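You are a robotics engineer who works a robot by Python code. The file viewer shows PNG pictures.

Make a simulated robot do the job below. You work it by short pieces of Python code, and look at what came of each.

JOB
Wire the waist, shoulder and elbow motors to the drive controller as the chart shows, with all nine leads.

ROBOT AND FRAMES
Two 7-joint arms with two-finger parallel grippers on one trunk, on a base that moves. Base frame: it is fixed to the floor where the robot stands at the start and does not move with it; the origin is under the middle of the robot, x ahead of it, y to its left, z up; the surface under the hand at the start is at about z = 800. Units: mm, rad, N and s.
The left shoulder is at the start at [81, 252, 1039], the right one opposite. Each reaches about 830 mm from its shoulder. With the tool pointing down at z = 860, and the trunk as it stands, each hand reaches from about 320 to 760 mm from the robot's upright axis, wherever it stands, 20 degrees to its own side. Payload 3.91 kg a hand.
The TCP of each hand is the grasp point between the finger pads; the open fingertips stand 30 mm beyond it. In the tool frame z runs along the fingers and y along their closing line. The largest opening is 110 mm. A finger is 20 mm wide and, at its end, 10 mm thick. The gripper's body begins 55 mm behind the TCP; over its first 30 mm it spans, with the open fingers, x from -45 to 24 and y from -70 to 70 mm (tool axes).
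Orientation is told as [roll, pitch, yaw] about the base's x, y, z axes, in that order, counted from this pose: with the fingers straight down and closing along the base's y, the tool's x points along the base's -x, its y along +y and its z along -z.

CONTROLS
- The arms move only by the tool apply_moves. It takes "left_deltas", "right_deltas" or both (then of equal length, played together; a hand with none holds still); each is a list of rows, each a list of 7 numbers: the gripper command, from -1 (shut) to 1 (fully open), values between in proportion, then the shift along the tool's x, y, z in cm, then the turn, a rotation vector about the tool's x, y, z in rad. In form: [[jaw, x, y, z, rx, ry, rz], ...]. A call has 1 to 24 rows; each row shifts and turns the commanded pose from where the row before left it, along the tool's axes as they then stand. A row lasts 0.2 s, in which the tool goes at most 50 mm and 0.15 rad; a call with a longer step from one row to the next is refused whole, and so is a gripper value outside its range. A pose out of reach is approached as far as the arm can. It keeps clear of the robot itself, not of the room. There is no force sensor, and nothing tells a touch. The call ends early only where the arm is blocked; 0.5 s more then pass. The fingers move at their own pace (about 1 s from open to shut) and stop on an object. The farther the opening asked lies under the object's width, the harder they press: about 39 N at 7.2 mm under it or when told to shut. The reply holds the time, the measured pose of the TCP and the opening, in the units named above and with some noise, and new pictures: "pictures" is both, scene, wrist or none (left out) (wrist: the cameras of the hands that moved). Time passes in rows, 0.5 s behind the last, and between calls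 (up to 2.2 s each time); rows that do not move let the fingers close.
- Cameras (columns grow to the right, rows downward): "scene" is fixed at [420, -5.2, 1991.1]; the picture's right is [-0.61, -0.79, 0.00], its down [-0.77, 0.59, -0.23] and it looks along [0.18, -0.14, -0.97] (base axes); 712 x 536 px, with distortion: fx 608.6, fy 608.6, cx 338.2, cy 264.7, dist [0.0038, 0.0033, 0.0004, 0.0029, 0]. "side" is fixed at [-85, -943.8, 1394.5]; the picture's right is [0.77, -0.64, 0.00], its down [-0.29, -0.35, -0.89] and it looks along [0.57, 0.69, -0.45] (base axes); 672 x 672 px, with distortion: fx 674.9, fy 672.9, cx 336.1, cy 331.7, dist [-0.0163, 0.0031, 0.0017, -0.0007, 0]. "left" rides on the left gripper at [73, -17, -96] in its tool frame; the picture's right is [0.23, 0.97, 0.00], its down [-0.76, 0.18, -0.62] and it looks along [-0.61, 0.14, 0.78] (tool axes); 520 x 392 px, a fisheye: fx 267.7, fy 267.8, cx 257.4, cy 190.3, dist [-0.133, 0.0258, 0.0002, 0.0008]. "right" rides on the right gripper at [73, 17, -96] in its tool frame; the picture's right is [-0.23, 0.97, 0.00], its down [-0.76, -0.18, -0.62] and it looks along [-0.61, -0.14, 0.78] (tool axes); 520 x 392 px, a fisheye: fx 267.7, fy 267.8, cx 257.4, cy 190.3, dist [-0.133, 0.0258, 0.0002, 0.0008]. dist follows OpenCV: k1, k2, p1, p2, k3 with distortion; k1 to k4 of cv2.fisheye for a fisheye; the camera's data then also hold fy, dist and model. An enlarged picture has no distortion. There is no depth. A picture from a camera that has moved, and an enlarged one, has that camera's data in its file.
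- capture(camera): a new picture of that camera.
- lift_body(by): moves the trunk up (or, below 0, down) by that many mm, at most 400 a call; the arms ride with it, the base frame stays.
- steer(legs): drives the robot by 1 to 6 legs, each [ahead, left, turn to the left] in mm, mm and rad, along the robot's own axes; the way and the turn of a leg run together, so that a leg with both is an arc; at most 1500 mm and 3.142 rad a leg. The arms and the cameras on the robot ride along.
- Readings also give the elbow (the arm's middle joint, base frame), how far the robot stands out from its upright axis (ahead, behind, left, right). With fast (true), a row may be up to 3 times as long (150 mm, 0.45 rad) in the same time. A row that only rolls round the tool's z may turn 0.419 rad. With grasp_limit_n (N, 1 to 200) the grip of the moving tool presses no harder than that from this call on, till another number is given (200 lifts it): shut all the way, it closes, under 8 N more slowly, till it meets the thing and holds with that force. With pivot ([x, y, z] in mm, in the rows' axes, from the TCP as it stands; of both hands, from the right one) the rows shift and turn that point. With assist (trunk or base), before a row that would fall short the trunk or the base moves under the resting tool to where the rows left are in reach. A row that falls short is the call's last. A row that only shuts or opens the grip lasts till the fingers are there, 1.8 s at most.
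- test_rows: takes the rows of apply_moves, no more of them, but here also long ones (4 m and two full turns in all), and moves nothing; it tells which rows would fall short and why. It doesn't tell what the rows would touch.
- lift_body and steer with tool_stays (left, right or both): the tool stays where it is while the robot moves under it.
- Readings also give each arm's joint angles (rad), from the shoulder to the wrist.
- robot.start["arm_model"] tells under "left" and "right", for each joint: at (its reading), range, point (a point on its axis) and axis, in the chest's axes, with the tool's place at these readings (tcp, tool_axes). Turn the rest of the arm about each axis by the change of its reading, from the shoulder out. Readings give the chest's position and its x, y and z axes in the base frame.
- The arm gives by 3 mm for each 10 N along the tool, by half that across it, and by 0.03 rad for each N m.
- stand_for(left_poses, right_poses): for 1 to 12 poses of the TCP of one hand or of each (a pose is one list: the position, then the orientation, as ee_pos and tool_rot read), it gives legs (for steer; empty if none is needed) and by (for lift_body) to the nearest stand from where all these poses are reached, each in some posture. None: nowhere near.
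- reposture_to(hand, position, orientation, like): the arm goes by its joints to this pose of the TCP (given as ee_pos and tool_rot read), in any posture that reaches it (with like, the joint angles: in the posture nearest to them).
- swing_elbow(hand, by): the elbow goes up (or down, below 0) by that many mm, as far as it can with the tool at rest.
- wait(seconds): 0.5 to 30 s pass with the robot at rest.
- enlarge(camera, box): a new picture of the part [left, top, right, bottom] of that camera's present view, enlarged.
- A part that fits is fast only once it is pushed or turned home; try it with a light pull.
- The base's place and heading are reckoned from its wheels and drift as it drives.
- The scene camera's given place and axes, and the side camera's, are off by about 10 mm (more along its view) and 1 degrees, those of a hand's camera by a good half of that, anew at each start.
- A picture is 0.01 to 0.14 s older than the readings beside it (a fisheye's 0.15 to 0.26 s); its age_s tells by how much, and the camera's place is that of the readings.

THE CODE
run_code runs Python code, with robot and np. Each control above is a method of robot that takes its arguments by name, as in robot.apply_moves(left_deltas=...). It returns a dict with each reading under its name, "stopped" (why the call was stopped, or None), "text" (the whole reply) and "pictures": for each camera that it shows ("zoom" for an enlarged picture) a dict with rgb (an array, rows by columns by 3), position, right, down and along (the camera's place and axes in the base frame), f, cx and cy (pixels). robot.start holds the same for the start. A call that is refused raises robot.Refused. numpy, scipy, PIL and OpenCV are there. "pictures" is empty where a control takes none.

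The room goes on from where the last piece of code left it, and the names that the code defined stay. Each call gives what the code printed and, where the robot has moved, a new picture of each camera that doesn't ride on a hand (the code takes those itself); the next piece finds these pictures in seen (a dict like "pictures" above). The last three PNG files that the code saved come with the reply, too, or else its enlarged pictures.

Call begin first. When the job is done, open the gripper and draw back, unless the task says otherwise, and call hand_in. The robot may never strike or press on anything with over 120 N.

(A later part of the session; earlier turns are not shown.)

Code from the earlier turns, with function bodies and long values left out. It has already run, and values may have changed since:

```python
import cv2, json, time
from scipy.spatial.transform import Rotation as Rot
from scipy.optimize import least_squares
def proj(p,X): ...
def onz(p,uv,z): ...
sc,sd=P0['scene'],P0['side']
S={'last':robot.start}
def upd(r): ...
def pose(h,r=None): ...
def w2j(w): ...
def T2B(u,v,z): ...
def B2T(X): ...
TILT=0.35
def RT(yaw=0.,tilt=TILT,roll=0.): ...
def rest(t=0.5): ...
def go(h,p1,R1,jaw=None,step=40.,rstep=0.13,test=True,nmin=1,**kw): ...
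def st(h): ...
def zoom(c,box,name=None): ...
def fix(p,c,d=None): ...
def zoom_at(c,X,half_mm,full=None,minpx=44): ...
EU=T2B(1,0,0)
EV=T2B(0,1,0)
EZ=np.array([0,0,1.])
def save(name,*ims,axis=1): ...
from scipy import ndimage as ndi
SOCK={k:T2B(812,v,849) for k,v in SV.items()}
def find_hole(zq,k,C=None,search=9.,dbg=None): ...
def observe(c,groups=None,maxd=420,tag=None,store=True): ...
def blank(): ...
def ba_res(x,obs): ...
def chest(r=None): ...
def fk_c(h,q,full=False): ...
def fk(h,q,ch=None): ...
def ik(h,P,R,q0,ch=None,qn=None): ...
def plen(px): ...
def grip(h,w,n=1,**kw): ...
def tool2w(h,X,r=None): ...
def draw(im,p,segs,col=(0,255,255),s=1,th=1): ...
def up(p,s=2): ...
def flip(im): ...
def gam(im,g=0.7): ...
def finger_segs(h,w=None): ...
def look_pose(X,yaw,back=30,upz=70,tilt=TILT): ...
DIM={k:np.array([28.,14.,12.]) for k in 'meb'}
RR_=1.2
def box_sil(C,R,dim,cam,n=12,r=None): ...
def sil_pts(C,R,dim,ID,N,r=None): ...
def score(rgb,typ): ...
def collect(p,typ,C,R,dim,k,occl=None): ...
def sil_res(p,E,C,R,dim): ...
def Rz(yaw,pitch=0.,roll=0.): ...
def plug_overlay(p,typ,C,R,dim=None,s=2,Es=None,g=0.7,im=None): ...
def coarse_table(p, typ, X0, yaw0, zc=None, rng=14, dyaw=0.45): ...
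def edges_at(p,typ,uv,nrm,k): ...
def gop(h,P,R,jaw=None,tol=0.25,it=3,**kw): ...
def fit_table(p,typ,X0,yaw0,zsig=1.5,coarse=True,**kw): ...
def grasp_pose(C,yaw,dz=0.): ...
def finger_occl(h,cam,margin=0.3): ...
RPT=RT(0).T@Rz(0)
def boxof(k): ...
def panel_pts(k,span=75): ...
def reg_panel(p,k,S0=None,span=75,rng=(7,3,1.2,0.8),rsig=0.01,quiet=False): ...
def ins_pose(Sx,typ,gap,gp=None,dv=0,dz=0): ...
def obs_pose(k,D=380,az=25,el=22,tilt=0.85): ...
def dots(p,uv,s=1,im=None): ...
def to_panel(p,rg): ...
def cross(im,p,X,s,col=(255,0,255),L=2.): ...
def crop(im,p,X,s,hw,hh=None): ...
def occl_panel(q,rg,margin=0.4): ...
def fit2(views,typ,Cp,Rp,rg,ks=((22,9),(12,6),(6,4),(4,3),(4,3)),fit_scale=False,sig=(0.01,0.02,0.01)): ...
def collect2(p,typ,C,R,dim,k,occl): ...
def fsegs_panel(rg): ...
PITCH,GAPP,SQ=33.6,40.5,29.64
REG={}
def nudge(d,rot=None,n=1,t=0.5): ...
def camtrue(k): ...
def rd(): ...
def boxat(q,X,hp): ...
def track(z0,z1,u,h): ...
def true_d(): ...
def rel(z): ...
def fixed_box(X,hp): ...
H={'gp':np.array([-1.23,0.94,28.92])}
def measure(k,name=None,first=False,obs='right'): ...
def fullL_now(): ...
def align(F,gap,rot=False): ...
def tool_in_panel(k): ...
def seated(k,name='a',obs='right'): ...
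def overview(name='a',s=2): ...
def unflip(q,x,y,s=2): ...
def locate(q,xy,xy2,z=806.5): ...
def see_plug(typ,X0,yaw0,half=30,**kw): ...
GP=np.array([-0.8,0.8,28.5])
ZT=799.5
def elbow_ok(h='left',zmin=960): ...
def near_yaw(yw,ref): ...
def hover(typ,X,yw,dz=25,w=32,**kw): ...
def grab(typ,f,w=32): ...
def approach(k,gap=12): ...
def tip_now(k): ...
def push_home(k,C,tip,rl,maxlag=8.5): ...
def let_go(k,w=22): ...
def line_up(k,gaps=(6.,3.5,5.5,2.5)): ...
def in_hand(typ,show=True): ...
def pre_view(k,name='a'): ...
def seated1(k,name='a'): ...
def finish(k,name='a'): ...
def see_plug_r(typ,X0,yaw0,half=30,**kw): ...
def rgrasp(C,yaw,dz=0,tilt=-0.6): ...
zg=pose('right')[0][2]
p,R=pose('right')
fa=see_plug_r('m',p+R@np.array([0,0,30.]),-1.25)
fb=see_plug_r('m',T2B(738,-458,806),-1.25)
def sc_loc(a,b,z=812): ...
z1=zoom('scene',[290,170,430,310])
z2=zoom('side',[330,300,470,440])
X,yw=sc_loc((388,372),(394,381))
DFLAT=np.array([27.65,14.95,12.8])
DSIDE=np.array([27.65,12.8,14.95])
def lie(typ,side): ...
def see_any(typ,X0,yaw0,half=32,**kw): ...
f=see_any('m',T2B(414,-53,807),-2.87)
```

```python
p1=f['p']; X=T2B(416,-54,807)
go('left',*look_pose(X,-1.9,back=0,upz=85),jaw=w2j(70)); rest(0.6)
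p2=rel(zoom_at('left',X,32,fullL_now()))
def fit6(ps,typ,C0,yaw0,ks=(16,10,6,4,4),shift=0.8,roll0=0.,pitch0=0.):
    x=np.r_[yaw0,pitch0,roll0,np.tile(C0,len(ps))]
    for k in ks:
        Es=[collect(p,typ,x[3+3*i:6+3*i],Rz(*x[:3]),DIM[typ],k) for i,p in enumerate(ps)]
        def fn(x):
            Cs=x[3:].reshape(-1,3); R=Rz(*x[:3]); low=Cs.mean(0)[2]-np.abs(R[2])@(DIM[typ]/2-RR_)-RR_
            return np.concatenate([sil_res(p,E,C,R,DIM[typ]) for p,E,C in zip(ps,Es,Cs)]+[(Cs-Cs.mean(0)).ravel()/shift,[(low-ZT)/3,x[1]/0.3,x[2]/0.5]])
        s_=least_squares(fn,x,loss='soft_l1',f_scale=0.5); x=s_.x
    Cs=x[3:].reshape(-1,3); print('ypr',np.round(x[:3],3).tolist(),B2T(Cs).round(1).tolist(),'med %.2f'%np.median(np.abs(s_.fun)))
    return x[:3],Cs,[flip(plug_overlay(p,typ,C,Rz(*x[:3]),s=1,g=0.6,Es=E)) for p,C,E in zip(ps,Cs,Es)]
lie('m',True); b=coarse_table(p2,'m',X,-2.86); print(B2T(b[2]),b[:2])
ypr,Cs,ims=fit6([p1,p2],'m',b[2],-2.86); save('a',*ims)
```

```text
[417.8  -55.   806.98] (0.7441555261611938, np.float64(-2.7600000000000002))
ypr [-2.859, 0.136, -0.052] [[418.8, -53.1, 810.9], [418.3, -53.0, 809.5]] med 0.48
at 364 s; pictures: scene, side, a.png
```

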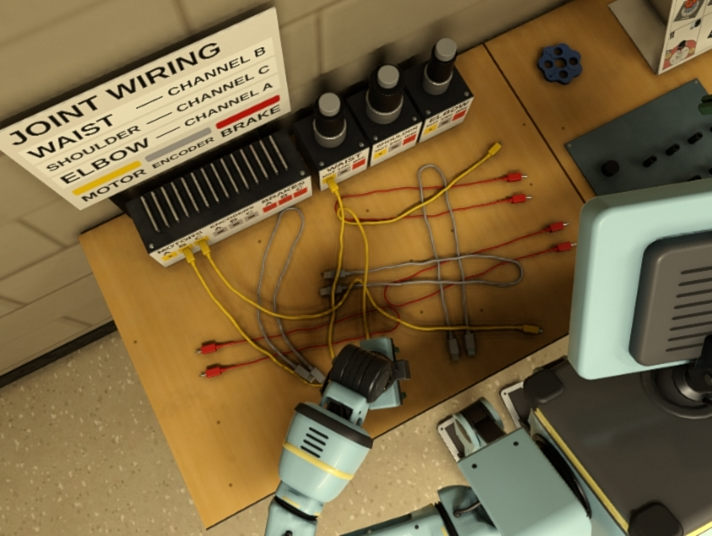

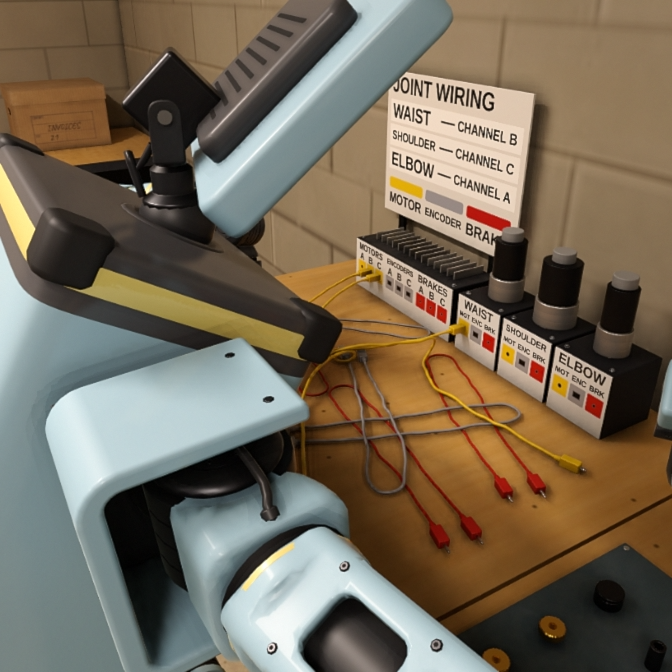

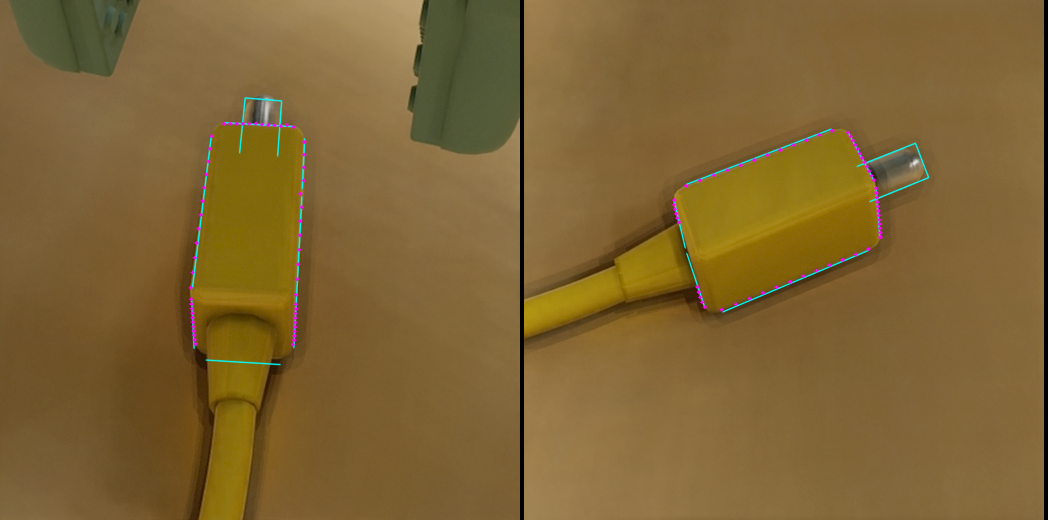

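```python
def see_pose(typ,f,psig=0.02,half=30):
    p=rel(zoom_at('left',f['C'],half,fullL_now())); y=np.r_[f['yaw'],f.get('pitch',0),f.get('roll',0),f['C']]; y0=y.copy(); z0=f.get('z0',f['C'][2])
    for k in(14,9,6,4,4):
        E=collect(p,typ,y[3:],Rz(*y[:3]),DIM[typ],k)
        s_=least_squares(lambda y:np.r_[sil_res(p,E,y[3:],Rz(*y[:3]),DIM[typ]),(y[5]-z0)/1.0,(y[1:3]-y0[1:3])/psig*2],y,loss='soft_l1',f_scale=0.5); y=s_.x
    g=dict(C=y[3:],yaw=y[0],pitch=y[1],roll=y[2],z0=z0,E=E,med=np.median(np.abs(s_.fun)),n=len(E['uv']),p=p)
    print('plug',B2T(g['C']),'ypr',np.round(y[:3],3).tolist(),'med %.2f n %d'%(g['med'],g['n']))
    g['im']=flip(plug_overlay(p,typ,g['C'],Rz(*y[:3]),Es=E,s=1,g=0.6)); return g
def gpose(f,dz=0.):
    R=RT(f['yaw'],TILT+f.get('pitch',0)); return f['C']-R@GP+EZ*dz,R
def grab2(typ,f,w=32,psig=0.01):
    go('left',*gpose(f,22),jaw=w2j(w),step=25); elbow_ok(); rest(0.6); f=see_pose(typ,f,psig)
    go('left',*gpose(f,8),step=15); rest(0.6); f=see_pose(typ,f,psig); assert f['med']<0.9 and f['n']>30
    go('left',*gpose(f,0),step=6); rest(0.6); f=see_pose(typ,f,psig)
    p,R=pose('left'); g=R.T@(f['C']-p); e=R@(g-GP)
    if 1.1<np.linalg.norm(e)<5:
        nudge(e,t=0.6); f=see_pose(typ,f,psig); p,R=pose('left'); g=R.T@(f['C']-p)
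    print('before closing, in tool',g); assert np.linalg.norm(g-GP)<2.5
    grip('left',0); rest(0.5); wd=S['last']['left_width']; print('width',wd); assert -2.2<wd-DIM[typ][1]<0.3
    H['gp']=np.array([g[0],0.9,g[2]]); nudge(EZ*25,n=2,t=0.6); H['gp'],im=in_hand(typ)
    return [f['im'],im]
f=dict(C=Cs.mean(0),yaw=ypr[0],pitch=ypr[1],roll=ypr[2])
ims=grab2('m',f); save('a',*ims); st('left')
```

```text
plug [416.2  -52.49 807.97] ypr [-2.879, 0.136, -0.069] med 0.37 n 63
plug [416.58 -53.18 807.62] ypr [-2.88, 0.137, -0.07] med 0.40 n 63
plug [416.51 -54.46 807.93] ypr [-2.874, 0.137, -0.071] med 0.42 n 62
before closing, in tool [-1.36  0.81 27.91]
width 11.7
in hand shift [0.15 0.12 0.09] pitch 0.005 n 27 med 0.35
left uvz [428.59 -49.59 856.1 ] rpy [-0.003, -0.491, -2.878] w 11.7 q [1.56, 1.203, -1.119, 2.218, 1.843, -1.785, -1.852] elb [ 314.  210. 1011.] t 372.1
at 372 s; pictures: scene, side, a.png
```

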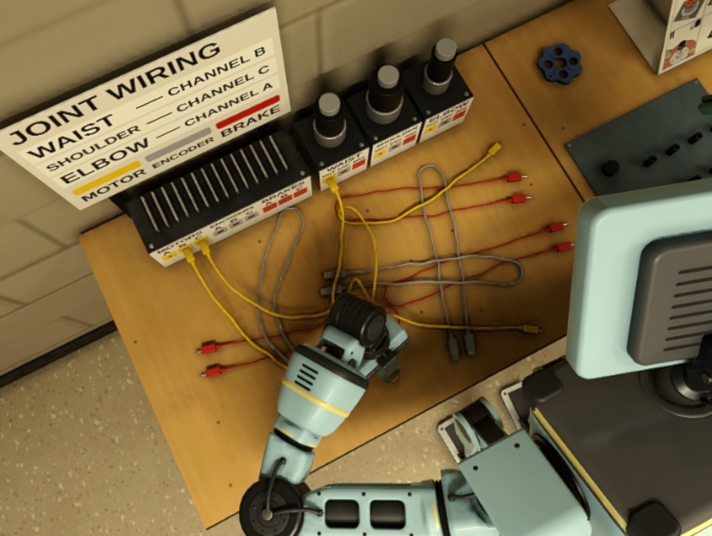

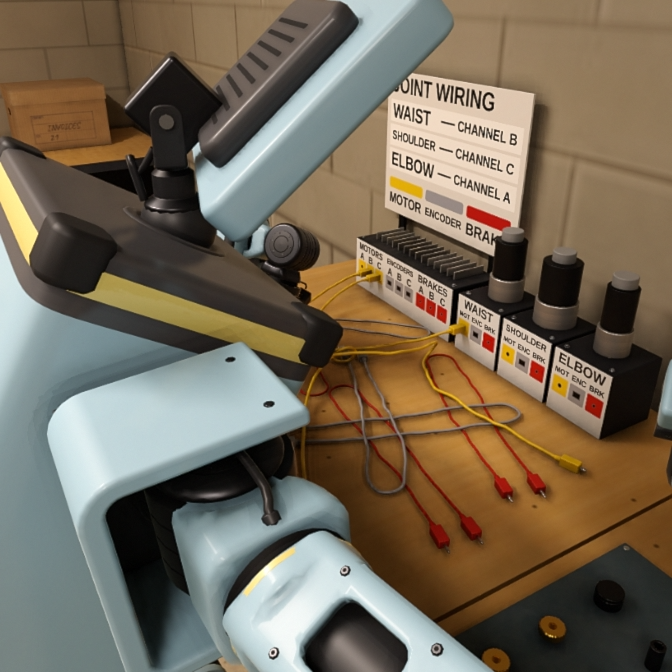

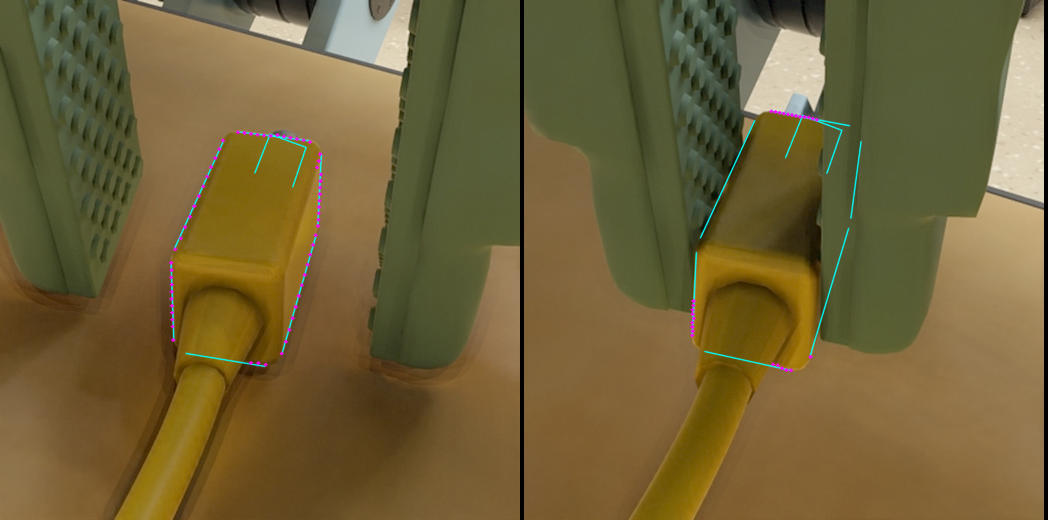

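```python
go('left',T2B(470,-10,960),RT(-2.2),step=25); go('left',T2B(560,130,1040),RT(-1.0),step=25); go('left',T2B(670,220,970),RT(0),step=25)
REG['left','mA']=REG['left','mC']+EV*2*PITCH
approach('mA',14)
go('right',T2B(600,-480,1040),RT(1.0,0.85)); go('right',*obs_pose('mA',D=500)); elbow_ok('right'); rest(0.6); st('right')
F=measure('mA','b',True); g=pre_view('mA')
```

```text
panel mA [805.03 221.69 848.89] rot [-0.007, 0.002, 0.011] n 41 med 0.017
left uvz [753.35 220.61 873.8 ] rpy [-0.008, -0.352, 0.013] w 11.7 q [1.777, 0.986, -1.028, 0.981, 1.304, -1.33, -0.063] elb [ 385.  170. 1028.] t 382.5
right uvz [ 674.04  -99.96 1028.  ] rpy [-0.001, -0.855, 1.141] w 5.8 q [2.155, -0.157, -1.382, 1.162, 1.363, -0.915, 0.222] elb [ 511. -515. 1098.] t 387.4
fit2 C [-41.55   0.27   1.38] rot [-0.003, 0.054, 0.004] tip [-17.76   0.37   0.1 ] scale 1.000 n [35, 16] med 0.073
   in hand [ 0.01  0.58 25.09] | panel L [804.1 221.3 848.3] 45 0.02 R 69 0.02
tip [-15.24   0.8   -0.74] 46 0.017
in hand shift [0.01 0.09 0.04] pitch 0.005 n 28 med 0.22
at 387 s; pictures: scene, side, b.png, a.png
```

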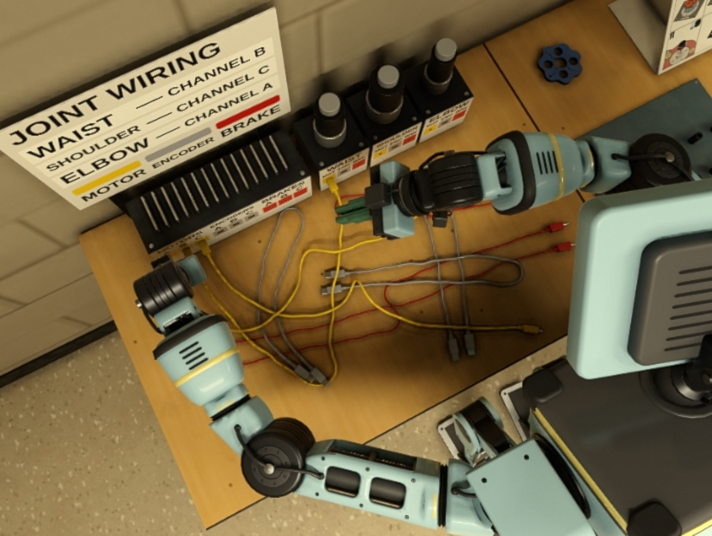

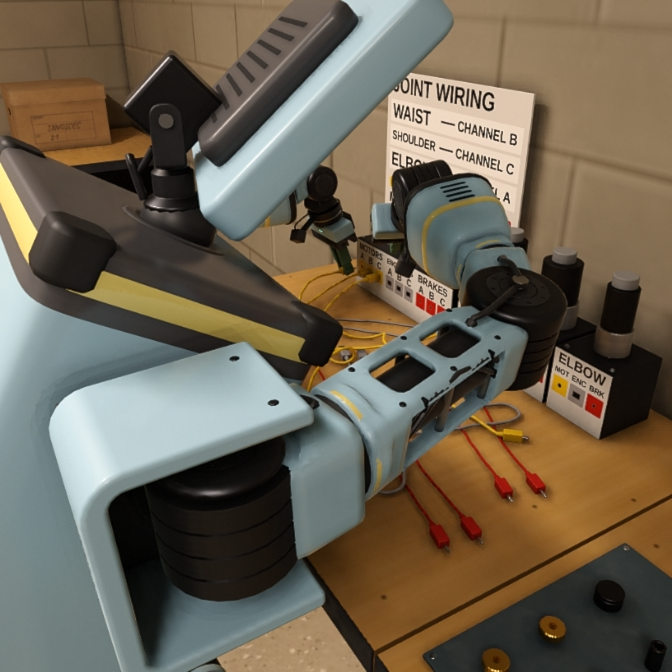

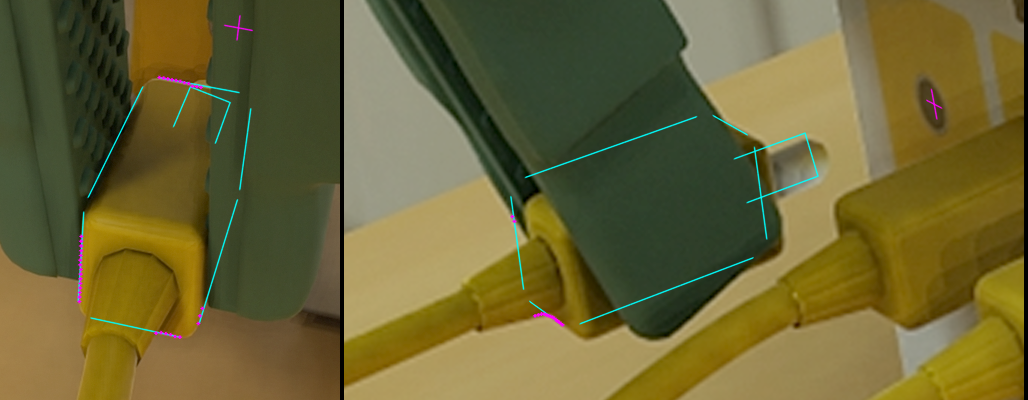

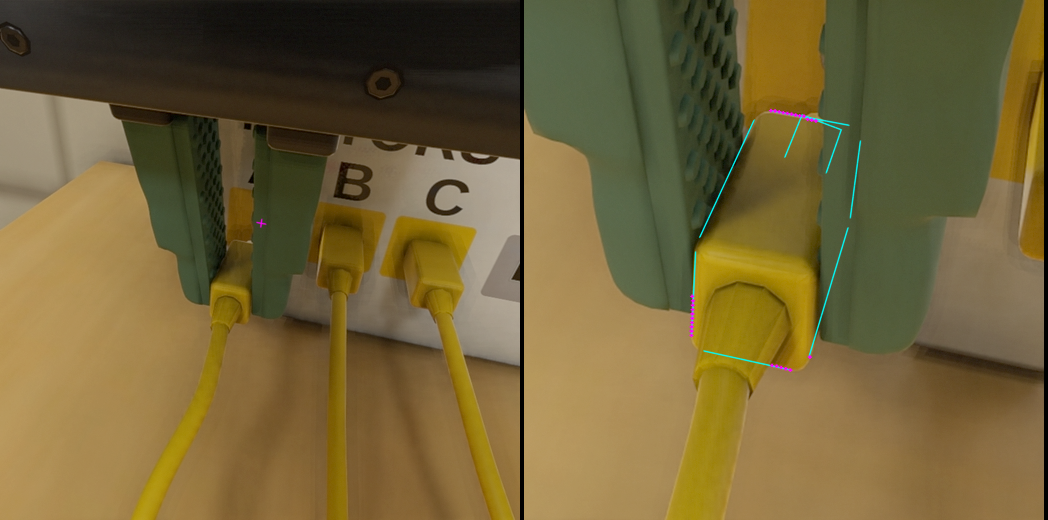

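```python
def side_check(k,name='a',obs='right'):
    C,tip,rl=tip_now(k); p,R=pose('left'); Rp=rl['R'].T@R@RPT
    pr=fix(zoom_at(obs,REG.get((obs,k),SOCK[k])-EU*14,60),obs); rr=reg_panel(pr,k,REG.get((obs,k)),quiet=True); REG[obs,k]=rr['S']; qr=to_panel(pr,rr)
    b=cross(plug_overlay(qr,k[0],C,Rp,s=4),qr,np.zeros(3),4); print('tip',tip,'px/mm %.1f'%(4*qr['f']/np.linalg.norm(qr['position'])))
    im=flip(crop(b,qr,C+[8,0,0],4,420,230))
    if name: save(name,im)
    return im
side_check('mA')
```

```text
tip [-15.19   0.79  -0.78] px/mm 9.8
at 387 s; pictures: a.png
```

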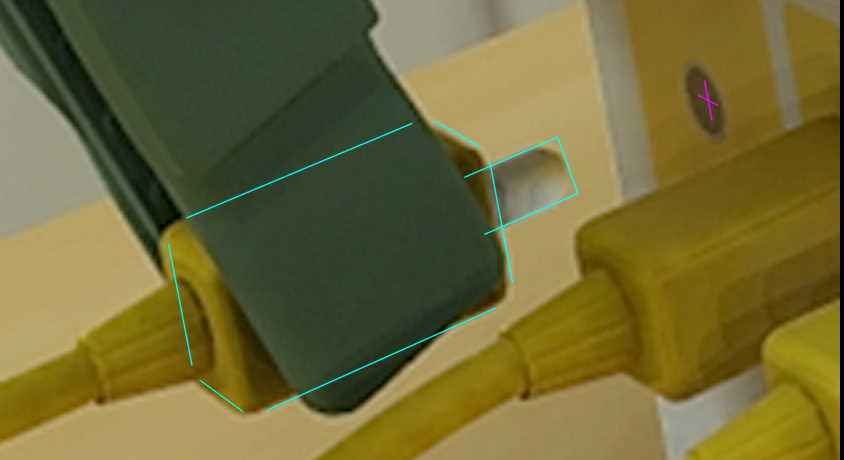

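```python
H['gp']=H['gp']+RPT@np.array([-0.4,0,0.2])
ok=finish('mA',None)
if ok:
    z=zoom_at('right',REG['right','mA']-EU*14-EV*33,40); save('a',flip(gam(up(z,2))[200:840]))
    go('right',T2B(600,-480,1040),RT(1.0,0.85)); go('right',T2B(560,-720,1060),RT(0.6,0.6))
    go('left',T2B(640,280,980),RT(0),jaw=w2j(40))
    z=zoom('scene',[170,100,600,440],'b')
```

```text
tip [ 0.29 -1.63 -3.39] aim [-1.94 -0.33 -0.68] spread [5.23 2.6  2.38] 42
  push C [-23.39  -1.56  -2.73] in 0.4 lag 2.6 pitch -0.318
  push C [-23.18  -1.49  -2.52] in 0.6 lag 5.9 pitch -0.307
MISSED
home: False
at 396 s; pictures: scene, side, 979_zoom.png, 982_zoom.png, 985_zoom.png
```

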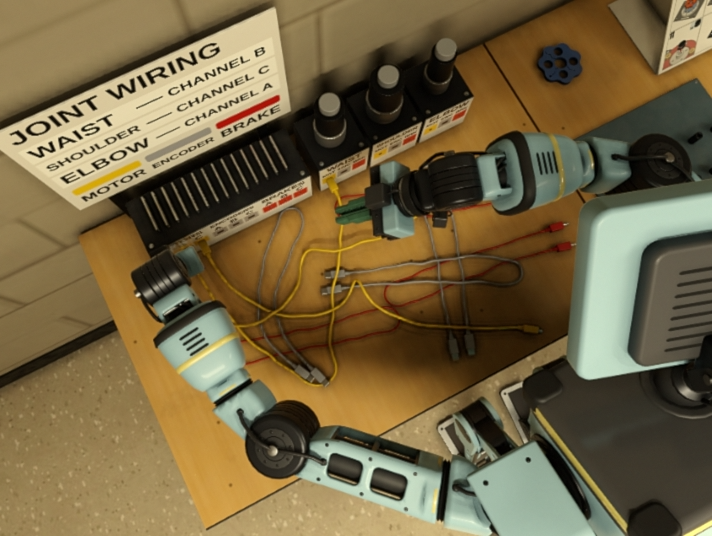

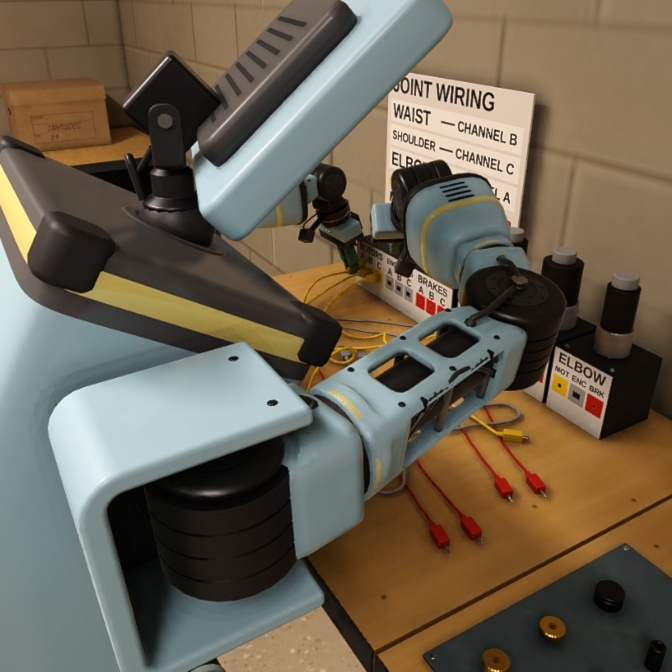

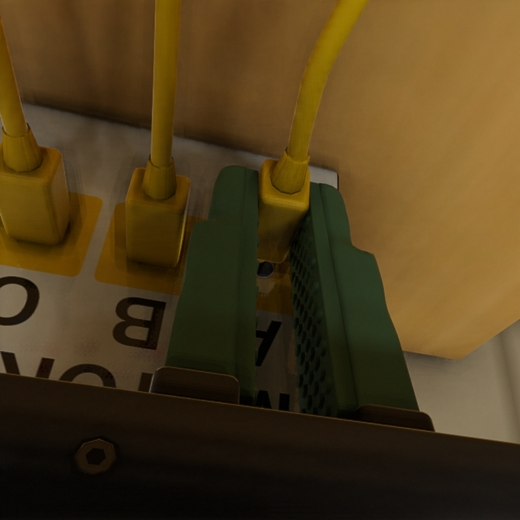

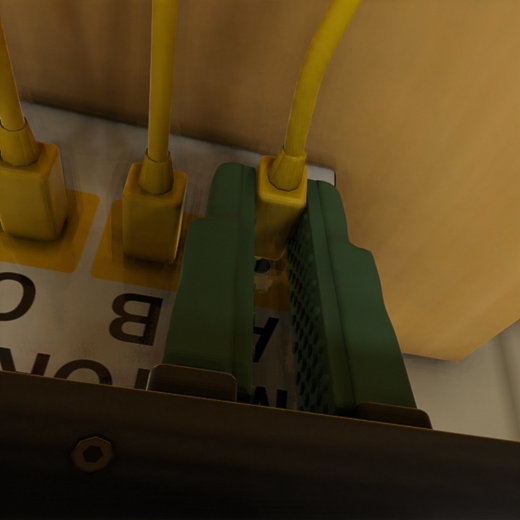

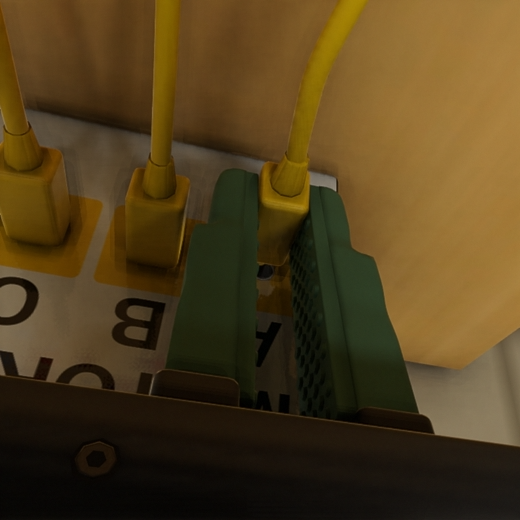

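```python
import inspect
def reg_panel(p,k,S0=None,span=110,rng=(7,3,1.2,0.8),rsig=0.01,quiet=False,tsig=10.,R0_=None):
    S0=SOCK[k] if S0 is None else S0; P,N,T=panel_pts(k,span); x=np.zeros(6); f=p['rgb'].astype(np.float32); Rb=Rz(0) if R0_ is None else R0_
    f=f*(170/max(np.percentile(f[...,0],92),40))
    def W_(x,P): return S0+x[:3]+P@(Rb@Rot.from_rotvec(x[3:]).as_matrix()).T
    for kmm in rng:
        st_=0.08; s=np.arange(-kmm-1.6,kmm+1.6,st_); Tg=np.cross(N,[1,0,0]); acc=0
        for o in(-0.6,0,0.6):
            X=W_(x,(P[:,None]+s[None,:,None]*N[:,None]+o*Tg[:,None]).reshape(-1,3)); uv=proj(p,X).reshape(len(P),len(s),2).astype(np.float32)
            acc=acc+cv2.remap(f,uv[...,0],uv[...,1],cv2.INTER_LINEAR)
        pr_=acc/3; g=ndi.gaussian_filter1d(np.log(pr_[...,1:].mean(2)+8),3,axis=1,order=1); g[:,:20]=0; g[:,-20:]=0
        keep=[];offs=[]
        for i in range(len(P)):
            pk=np.where((g[i,1:-1]>g[i,:-2])&(g[i,1:-1]>=g[i,2:])&(g[i,1:-1]>0.007))[0]+1
            for j in sorted(pk,key=lambda j:abs(s[j])):
                ci=pr_[i,j-18:j-9].mean(0); co=pr_[i,j+10:j+19].mean(0)
                if ci.max()<12 or co.min()<15: continue
                a=ci/ci.max(); b=co/co.max()
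                if b[2]<0.40 or b[1]<0.70 or co[1]>co[0]*1.13 or ci[1]>ci[0]*1.1: continue
                ty='b' if a[1]<0.45 else('m' if a[2]<0.3 else 'e')
                if ty!=T[i] or (ty=='e' and not 0.45<ci[1]/co[1]<0.88): continue
                d=ci-co; al=np.clip((pr_[i,j-9:j+10]-co)@d/(d@d),0,1)
                keep.append(i); offs.append(s[j-9]-st_/2+st_*al.sum()); break
        keep=np.array(keep,int); offs=np.array(offs)
        if len(keep)<12: raise RuntimeError('panel not found')
        uv=proj(p,W_(x,P[keep]+offs[:,None]*N[keep])); t=proj(p,W_(x,P[keep]+Tg[keep]))-proj(p,W_(x,P[keep]))
        nr=np.stack([-t[:,1],t[:,0]],1); nr/=np.linalg.norm(nr,axis=1,keepdims=True); mmpx=np.linalg.norm(S0-p['position'])/p['f']
        fs=max(1,kmm*2)
        def fun(x):
            r=((proj(p,W_(x,P[keep]))-uv)*nr).sum(1)*mmpx/0.1
            return np.r_[np.sign(r)*fs*np.sqrt(np.log1p((r/fs)**2)),x[3:]/rsig*max(1,kmm),x[:3]/tsig*max(1,kmm)]
        s_=least_squares(fun,x,x_scale=[1,1,1,.01,.01,.01]); x=s_.x
    rs=np.abs(s_.fun[:-6])*0.1; cov=np.linalg.inv(s_.jac.T@s_.jac); sd=np.sqrt(np.diag(cov)[:3])
    if not quiet: print('panel',k,B2T(S0+x[:3]),'rot',np.round(x[3:],3).tolist(),'n',len(keep),'med %.3f'%np.median(rs),'sd',sd)
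    return dict(S=S0+x[:3],R=Rb@Rot.from_rotvec(x[3:]).as_matrix(),uv=uv,n=len(keep),med=np.median(rs),sd=sd,p=p)
def panel_shot(k):
    B=boxof(k); mid=np.clip(np.mean(list(B.values()))-B[k],-22,22)
    return rel(zoom_at('left',REG['left',k]-EU*3+EV*mid,76,fullL_now()))
def tool_in_panel(k):
    rl=reg_panel(panel_shot(k),k,REG['left',k],quiet=True,rng=(3.5,2,1.2,0.8),tsig=2.0); p,R=pose('left')
    REG['left',k]=REG['left',k]*0.6+0.4*rl['S']
    return rl['R'].T@(p+R@H['gp']-rl['S']),rl
def line_up(k,gaps=(6.,3.5,5.5,2.5)):
    C,tip,rl=tip_now(k); cum=np.zeros(3); est=[tip.copy()]
    for g in gaps:
        d=np.array([-g,0,0])-(np.mean(est,0)+cum); nudge(rl['R']@d,n=max(1,int(np.ceil(np.linalg.norm(d)/8))),t=0.6); cum+=d
        C,tip,rl=tip_now(k)
        if np.linalg.norm(tip-cum-np.mean(est,0))>2.6: raise RuntimeError('odd measurement %s'%tip)
        est.append(tip-cum)
    cm=np.mean(est,0)+cum; print('  tip',tip,'aim',cm,'spread',np.std(est,0),rl['n'],'sd',rl['sd'])
    return C+cm-tip,(cm*2+tip)/3*[0,1,1]+cm*[1,0,0],rl
nudge(-EU*5+EZ*2.5+EV*1.5,t=0.6)
rl=reg_panel(panel_shot('mA'),'mA',REG['left','mA']); REG['left','mA']=rl['S']
g,im=in_hand('m'); save('a',flip(dots(rl['p'],rl['uv'])),im); side_check('mA','b')
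```

```text
panel mA [803.95 220.97 847.71] rot [-0.011, 0.002, 0.007] n 88 med 0.029 sd [0.29 0.11 0.18]
in hand shift [ 0.13  0.02 -0.02] pitch 0.008 n 29 med 0.36
tip [-2.   -0.63 -0.59] px/mm 9.9
at 398 s; pictures: scene, side, a.png, b.png
```

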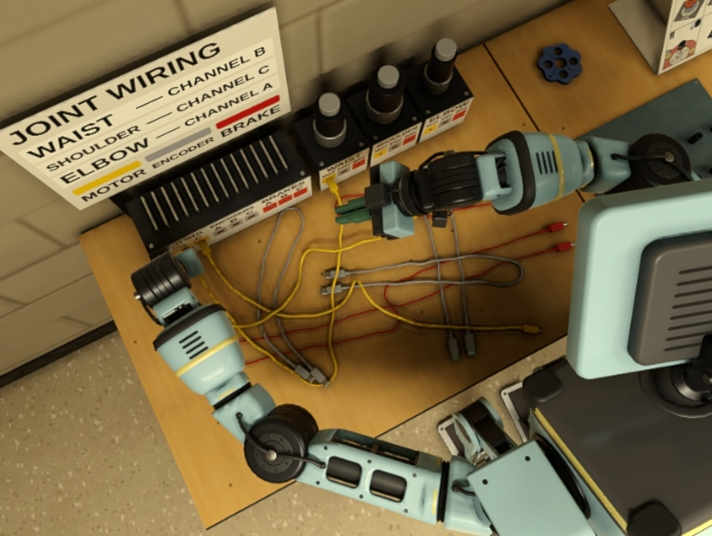

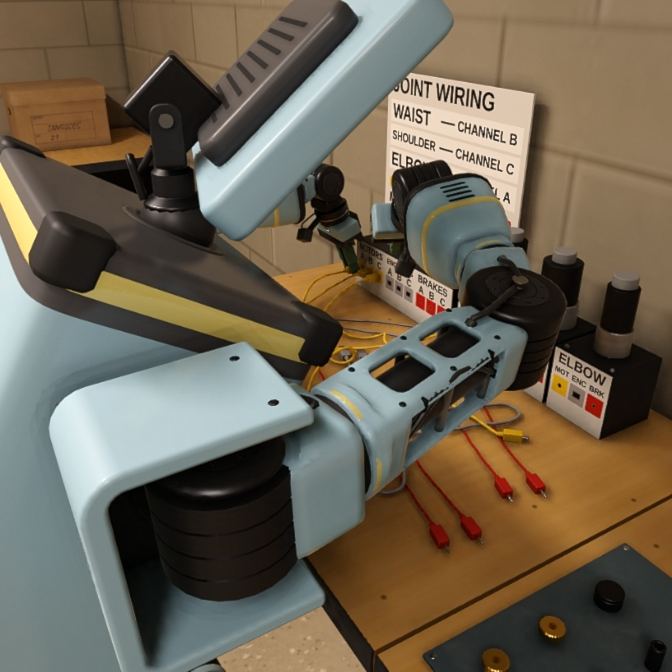

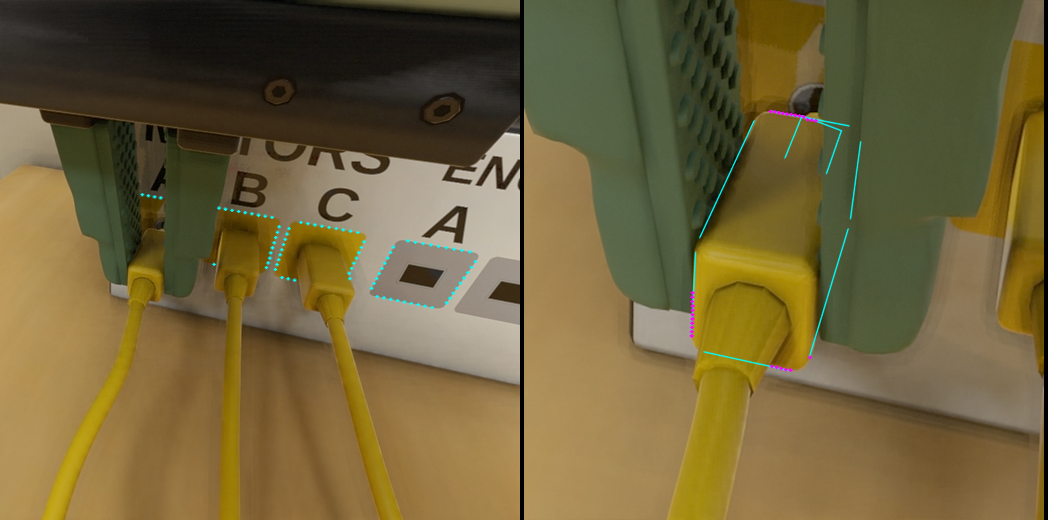

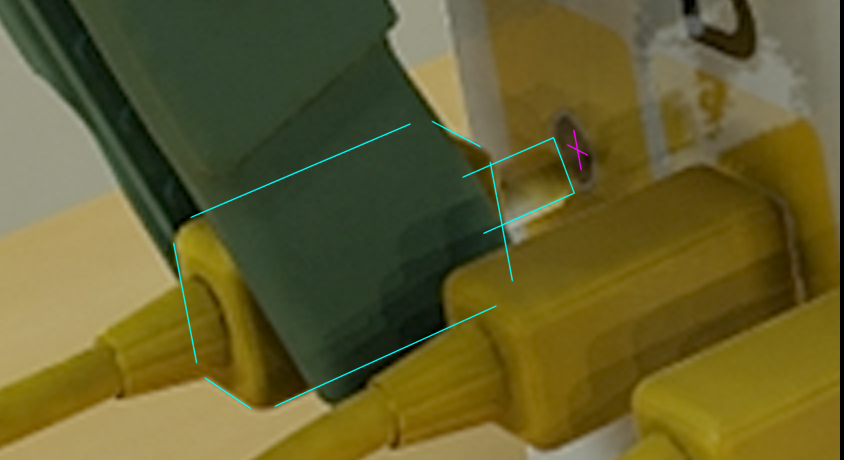

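```python
ok=finish('mA',None)
if ok:
    z=zoom_at('right',REG['right','mA']-EU*14-EV*33,40); save('a',flip(gam(up(z,2))[200:840]))
    go('right',T2B(600,-480,1040),RT(1.0,0.85)); go('right',T2B(560,-720,1060),RT(0.6,0.6))
    go('left',T2B(640,280,980),RT(0),jaw=w2j(40))
    z=zoom('scene',[170,100,600,440],'b')
```

```text
tip [-2.15  0.16  0.49] aim [-2.43  0.03  0.1 ] spread [0.26 0.45 0.38] 89 sd [0.28 0.1  0.17]
  push C [-21.94   0.16   0.68] in 1.9 lag 1.1 pitch -0.344
  push C [-20.47   0.16   0.75] in 3.4 lag 3.1 pitch -0.341
  push C [-18.69   0.14   0.75] in 5.1 lag 4.9 pitch -0.336
  push C [-14.63   0.21   0.68] in 9.2 lag 4.3 pitch -0.34
  push C [-14.56   0.21   0.74] in 9.3 lag 6.2 pitch -0.334
  light pull C [-14.58   0.13   0.32] -0.357
home: True
seated mA [-14.2    0.01  -0.  ] [-0.005, 0.009, -0.002] 81
at 420 s; pictures: scene, side, a.png, b.png
```

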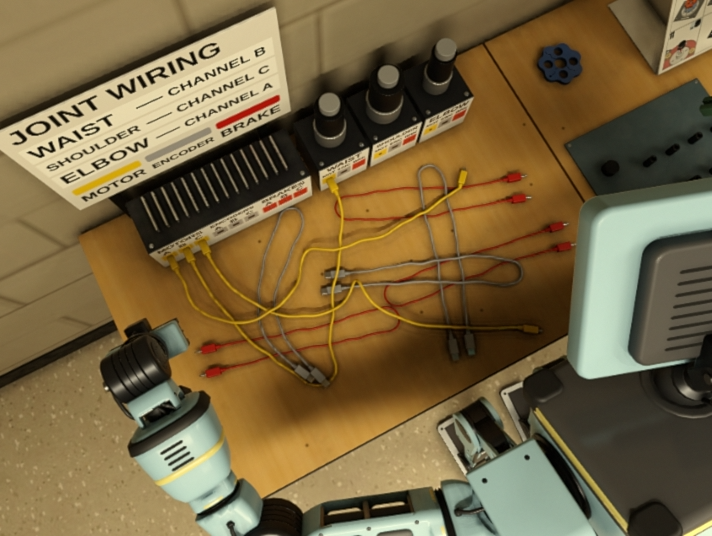

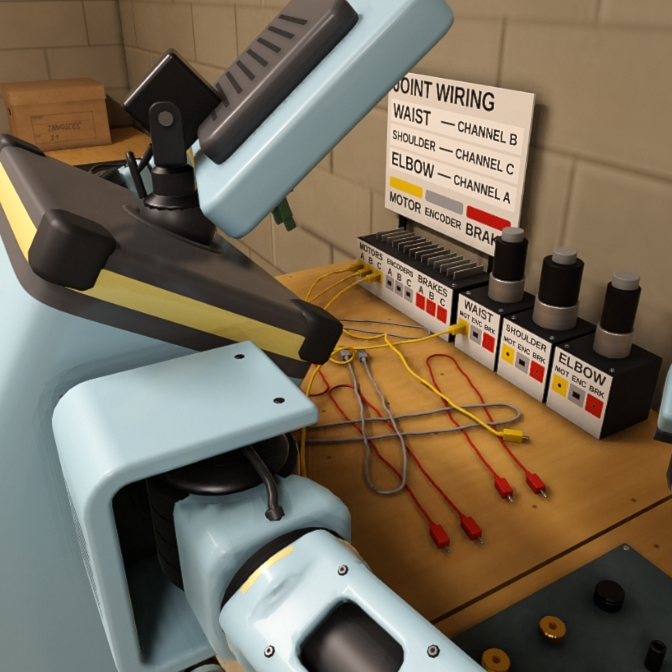

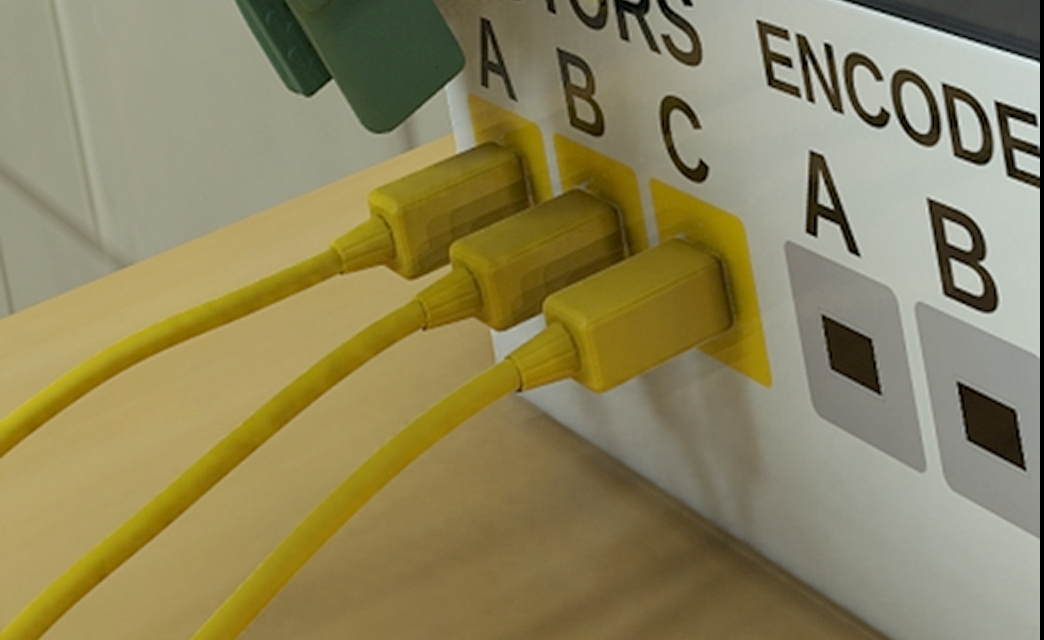

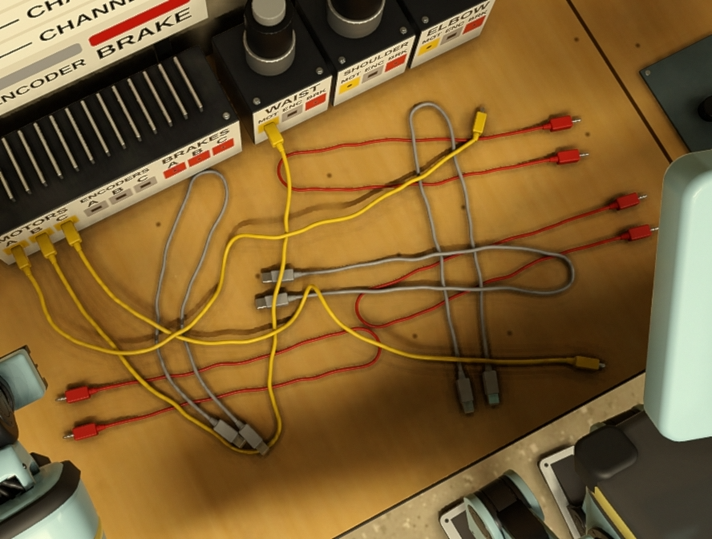

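```python
def survey(typ,X,yw,off=0.9,upz=85,name='a',rng=14):
    ps=[]
    for i,y in enumerate((yw+off,yw)):
        go('left',*look_pose(X,y,back=0,upz=upz if i==0 else upz-10),jaw=w2j(70)); elbow_ok(); rest(0.6)
        ps.append(rel(zoom_at('left',X,40,fullL_now())))
    return solve_pose(typ,ps,X,yw,name,rng)
def solve_pose(typ,ps,X,yw,name='a',rng=14,sides=(False,True),dyaw=0.45):
    res=[]
    for side in sides:
        lie(typ,side); b=coarse_table(ps[0],typ,X,yw,rng=rng,dyaw=dyaw); b2=coarse_table(ps[1],typ,X,yw,rng=rng,dyaw=dyaw)
        x=np.r_[(b[1]+b2[1])/2,0,0,b[2],b2[2]]
        for k in(16,10,6,4,4):
            Es=[collect(p,typ,x[3+3*i:6+3*i],Rz(*x[:3]),DIM[typ],k) for i,p in enumerate(ps)]
            def fn(x):
                Cs=x[3:].reshape(-1,3); R=Rz(*x[:3]); low=Cs.mean(0)[2]-np.abs(R[2])@(DIM[typ]/2-RR_)-RR_
                return np.concatenate([sil_res(p,E,C,R,DIM[typ]) for p,E,C in zip(ps,Es,Cs)]+[(Cs-Cs.mean(0)).ravel()/0.8,[(low-ZT)/3,x[1]/0.3,x[2]/0.5]])
            s_=least_squares(fn,x,loss='soft_l1',f_scale=0.5); x=s_.x
        Cs=x[3:].reshape(-1,3); m=np.mean(np.minimum(np.abs(s_.fun),2)); n=sum(len(E['uv']) for E in Es)
        print('side' if side else 'flat','ypr',np.round(x[:3],3).tolist(),B2T(Cs).round(1).tolist(),'err %.2f n %d'%(m,n))
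        res.append(dict(C=Cs.mean(0),yaw=x[0],pitch=x[1],roll=x[2],side=side,bad=m+max(0,110-n)*0.01,ims=[flip(plug_overlay(p,typ,C,Rz(*x[:3]),s=1,g=0.6,Es=E)) for p,C,E in zip(ps,Cs,Es)],ps=ps))
    f=min(res,key=lambda r:r['bad']); lie(typ,f['side'])
    if name: save(name,*f['ims'])
    return f
X,yw=sc_loc((463,179),(464,169)); print(B2T(X),yw)
go('left',T2B(620,-100,980),RT(0)); 
f=survey('m',X,yw,off=-0.8); st('left')
```

```text
[ 692.57 -374.46  806.  ] -0.6219748925427132
flat ypr [-0.741, 0.035, -0.053] [[701.1, -375.4, 798.6], [707.9, -372.2, 797.9]] err 0.92 n 108
side ypr [-0.745, 0.009, 0.005] [[698.3, -369.7, 805.6], [700.7, -369.5, 805.1]] err 0.35 n 124
left uvz [ 694.4  -374.19  873.4 ] rpy [-0.003, -0.35, -0.617] w 69.7 q [1.85, 0.176, -1.281, 1.459, 1.087, -1.48, 0.586] elb [510. -64. 998.] t 428.5
at 428 s; pictures: scene, side, a.png
```

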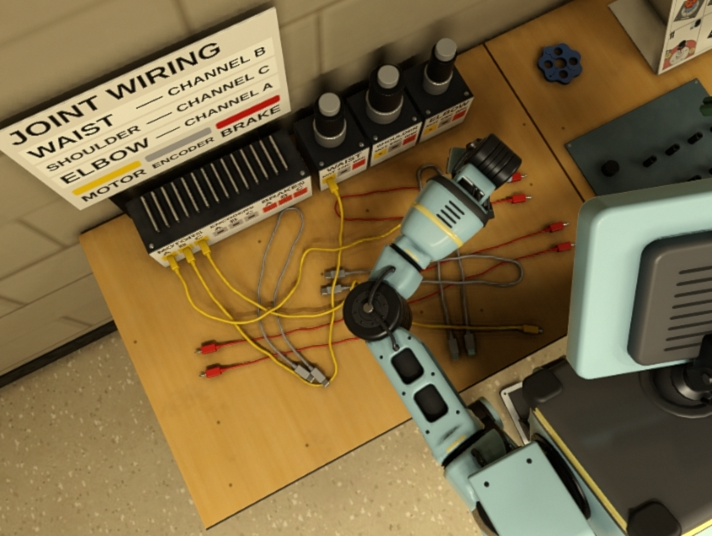

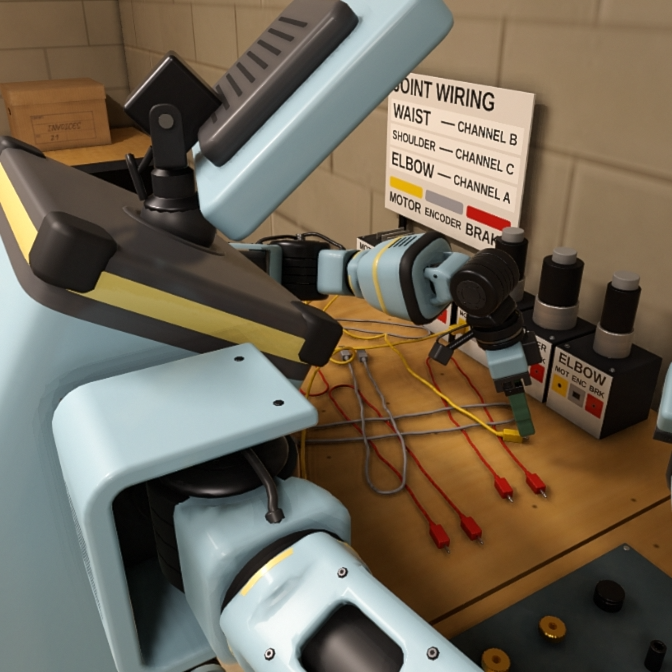

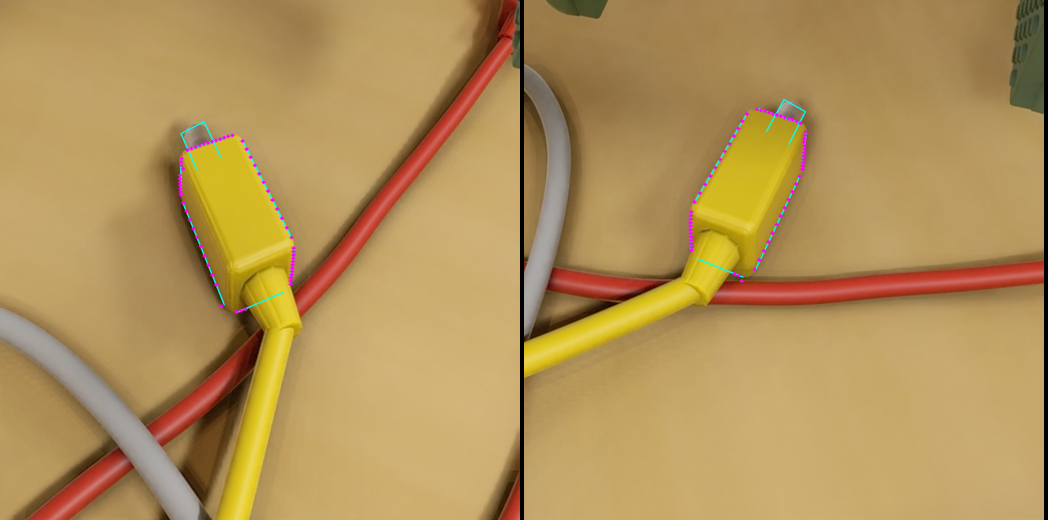

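```python
ims=grab2('m',f,w=24); save('b',*ims)
p,R=pose('left'); go('left',p+EZ*30-EU*20,RT(-0.3),step=15)
REG['left','mE']=SOCK['mE']+T2B(3,3,-3)
approach('mE',14); g=pre_view('mE')
```

```text
plug [ 701.8  -369.64  806.96] ypr [-0.756, 0.002, -0.015] med 0.34 n 63
plug [ 702.04 -370.05  805.4 ] ypr [-0.76, 0.001, -0.014] med 0.42 n 63
plug [ 702.32 -371.16  805.39] ypr [-0.75, 0.004, 0.05] med 1.39 n 51
before closing, in tool [-0.57  1.02 28.99]
width 11.6
in hand shift [-0.35  0.61  0.12] pitch -0.020 n 38 med 0.41
panel mE [ 808.64 -347.9   848.48] rot [-0.01, 0.006, 0.005] n 65 med 0.014 sd [0.12 0.03 0.07]
left uvz [ 762.14 -349.2   876.7 ] rpy [-0.003, -0.347, 0.002] w 11.6 q [1.89, 0.049, -1.257, 1.129, 0.944, -1.552, 0.998] elb [ 516. -107. 1009.] t 442.0
tip [-13.16  -0.06   0.71] 66 0.022
in hand shift [-0.14  0.05  0.13] pitch -0.037 n 39 med 0.79
at 442 s; pictures: scene, side, b.png, a.png
```

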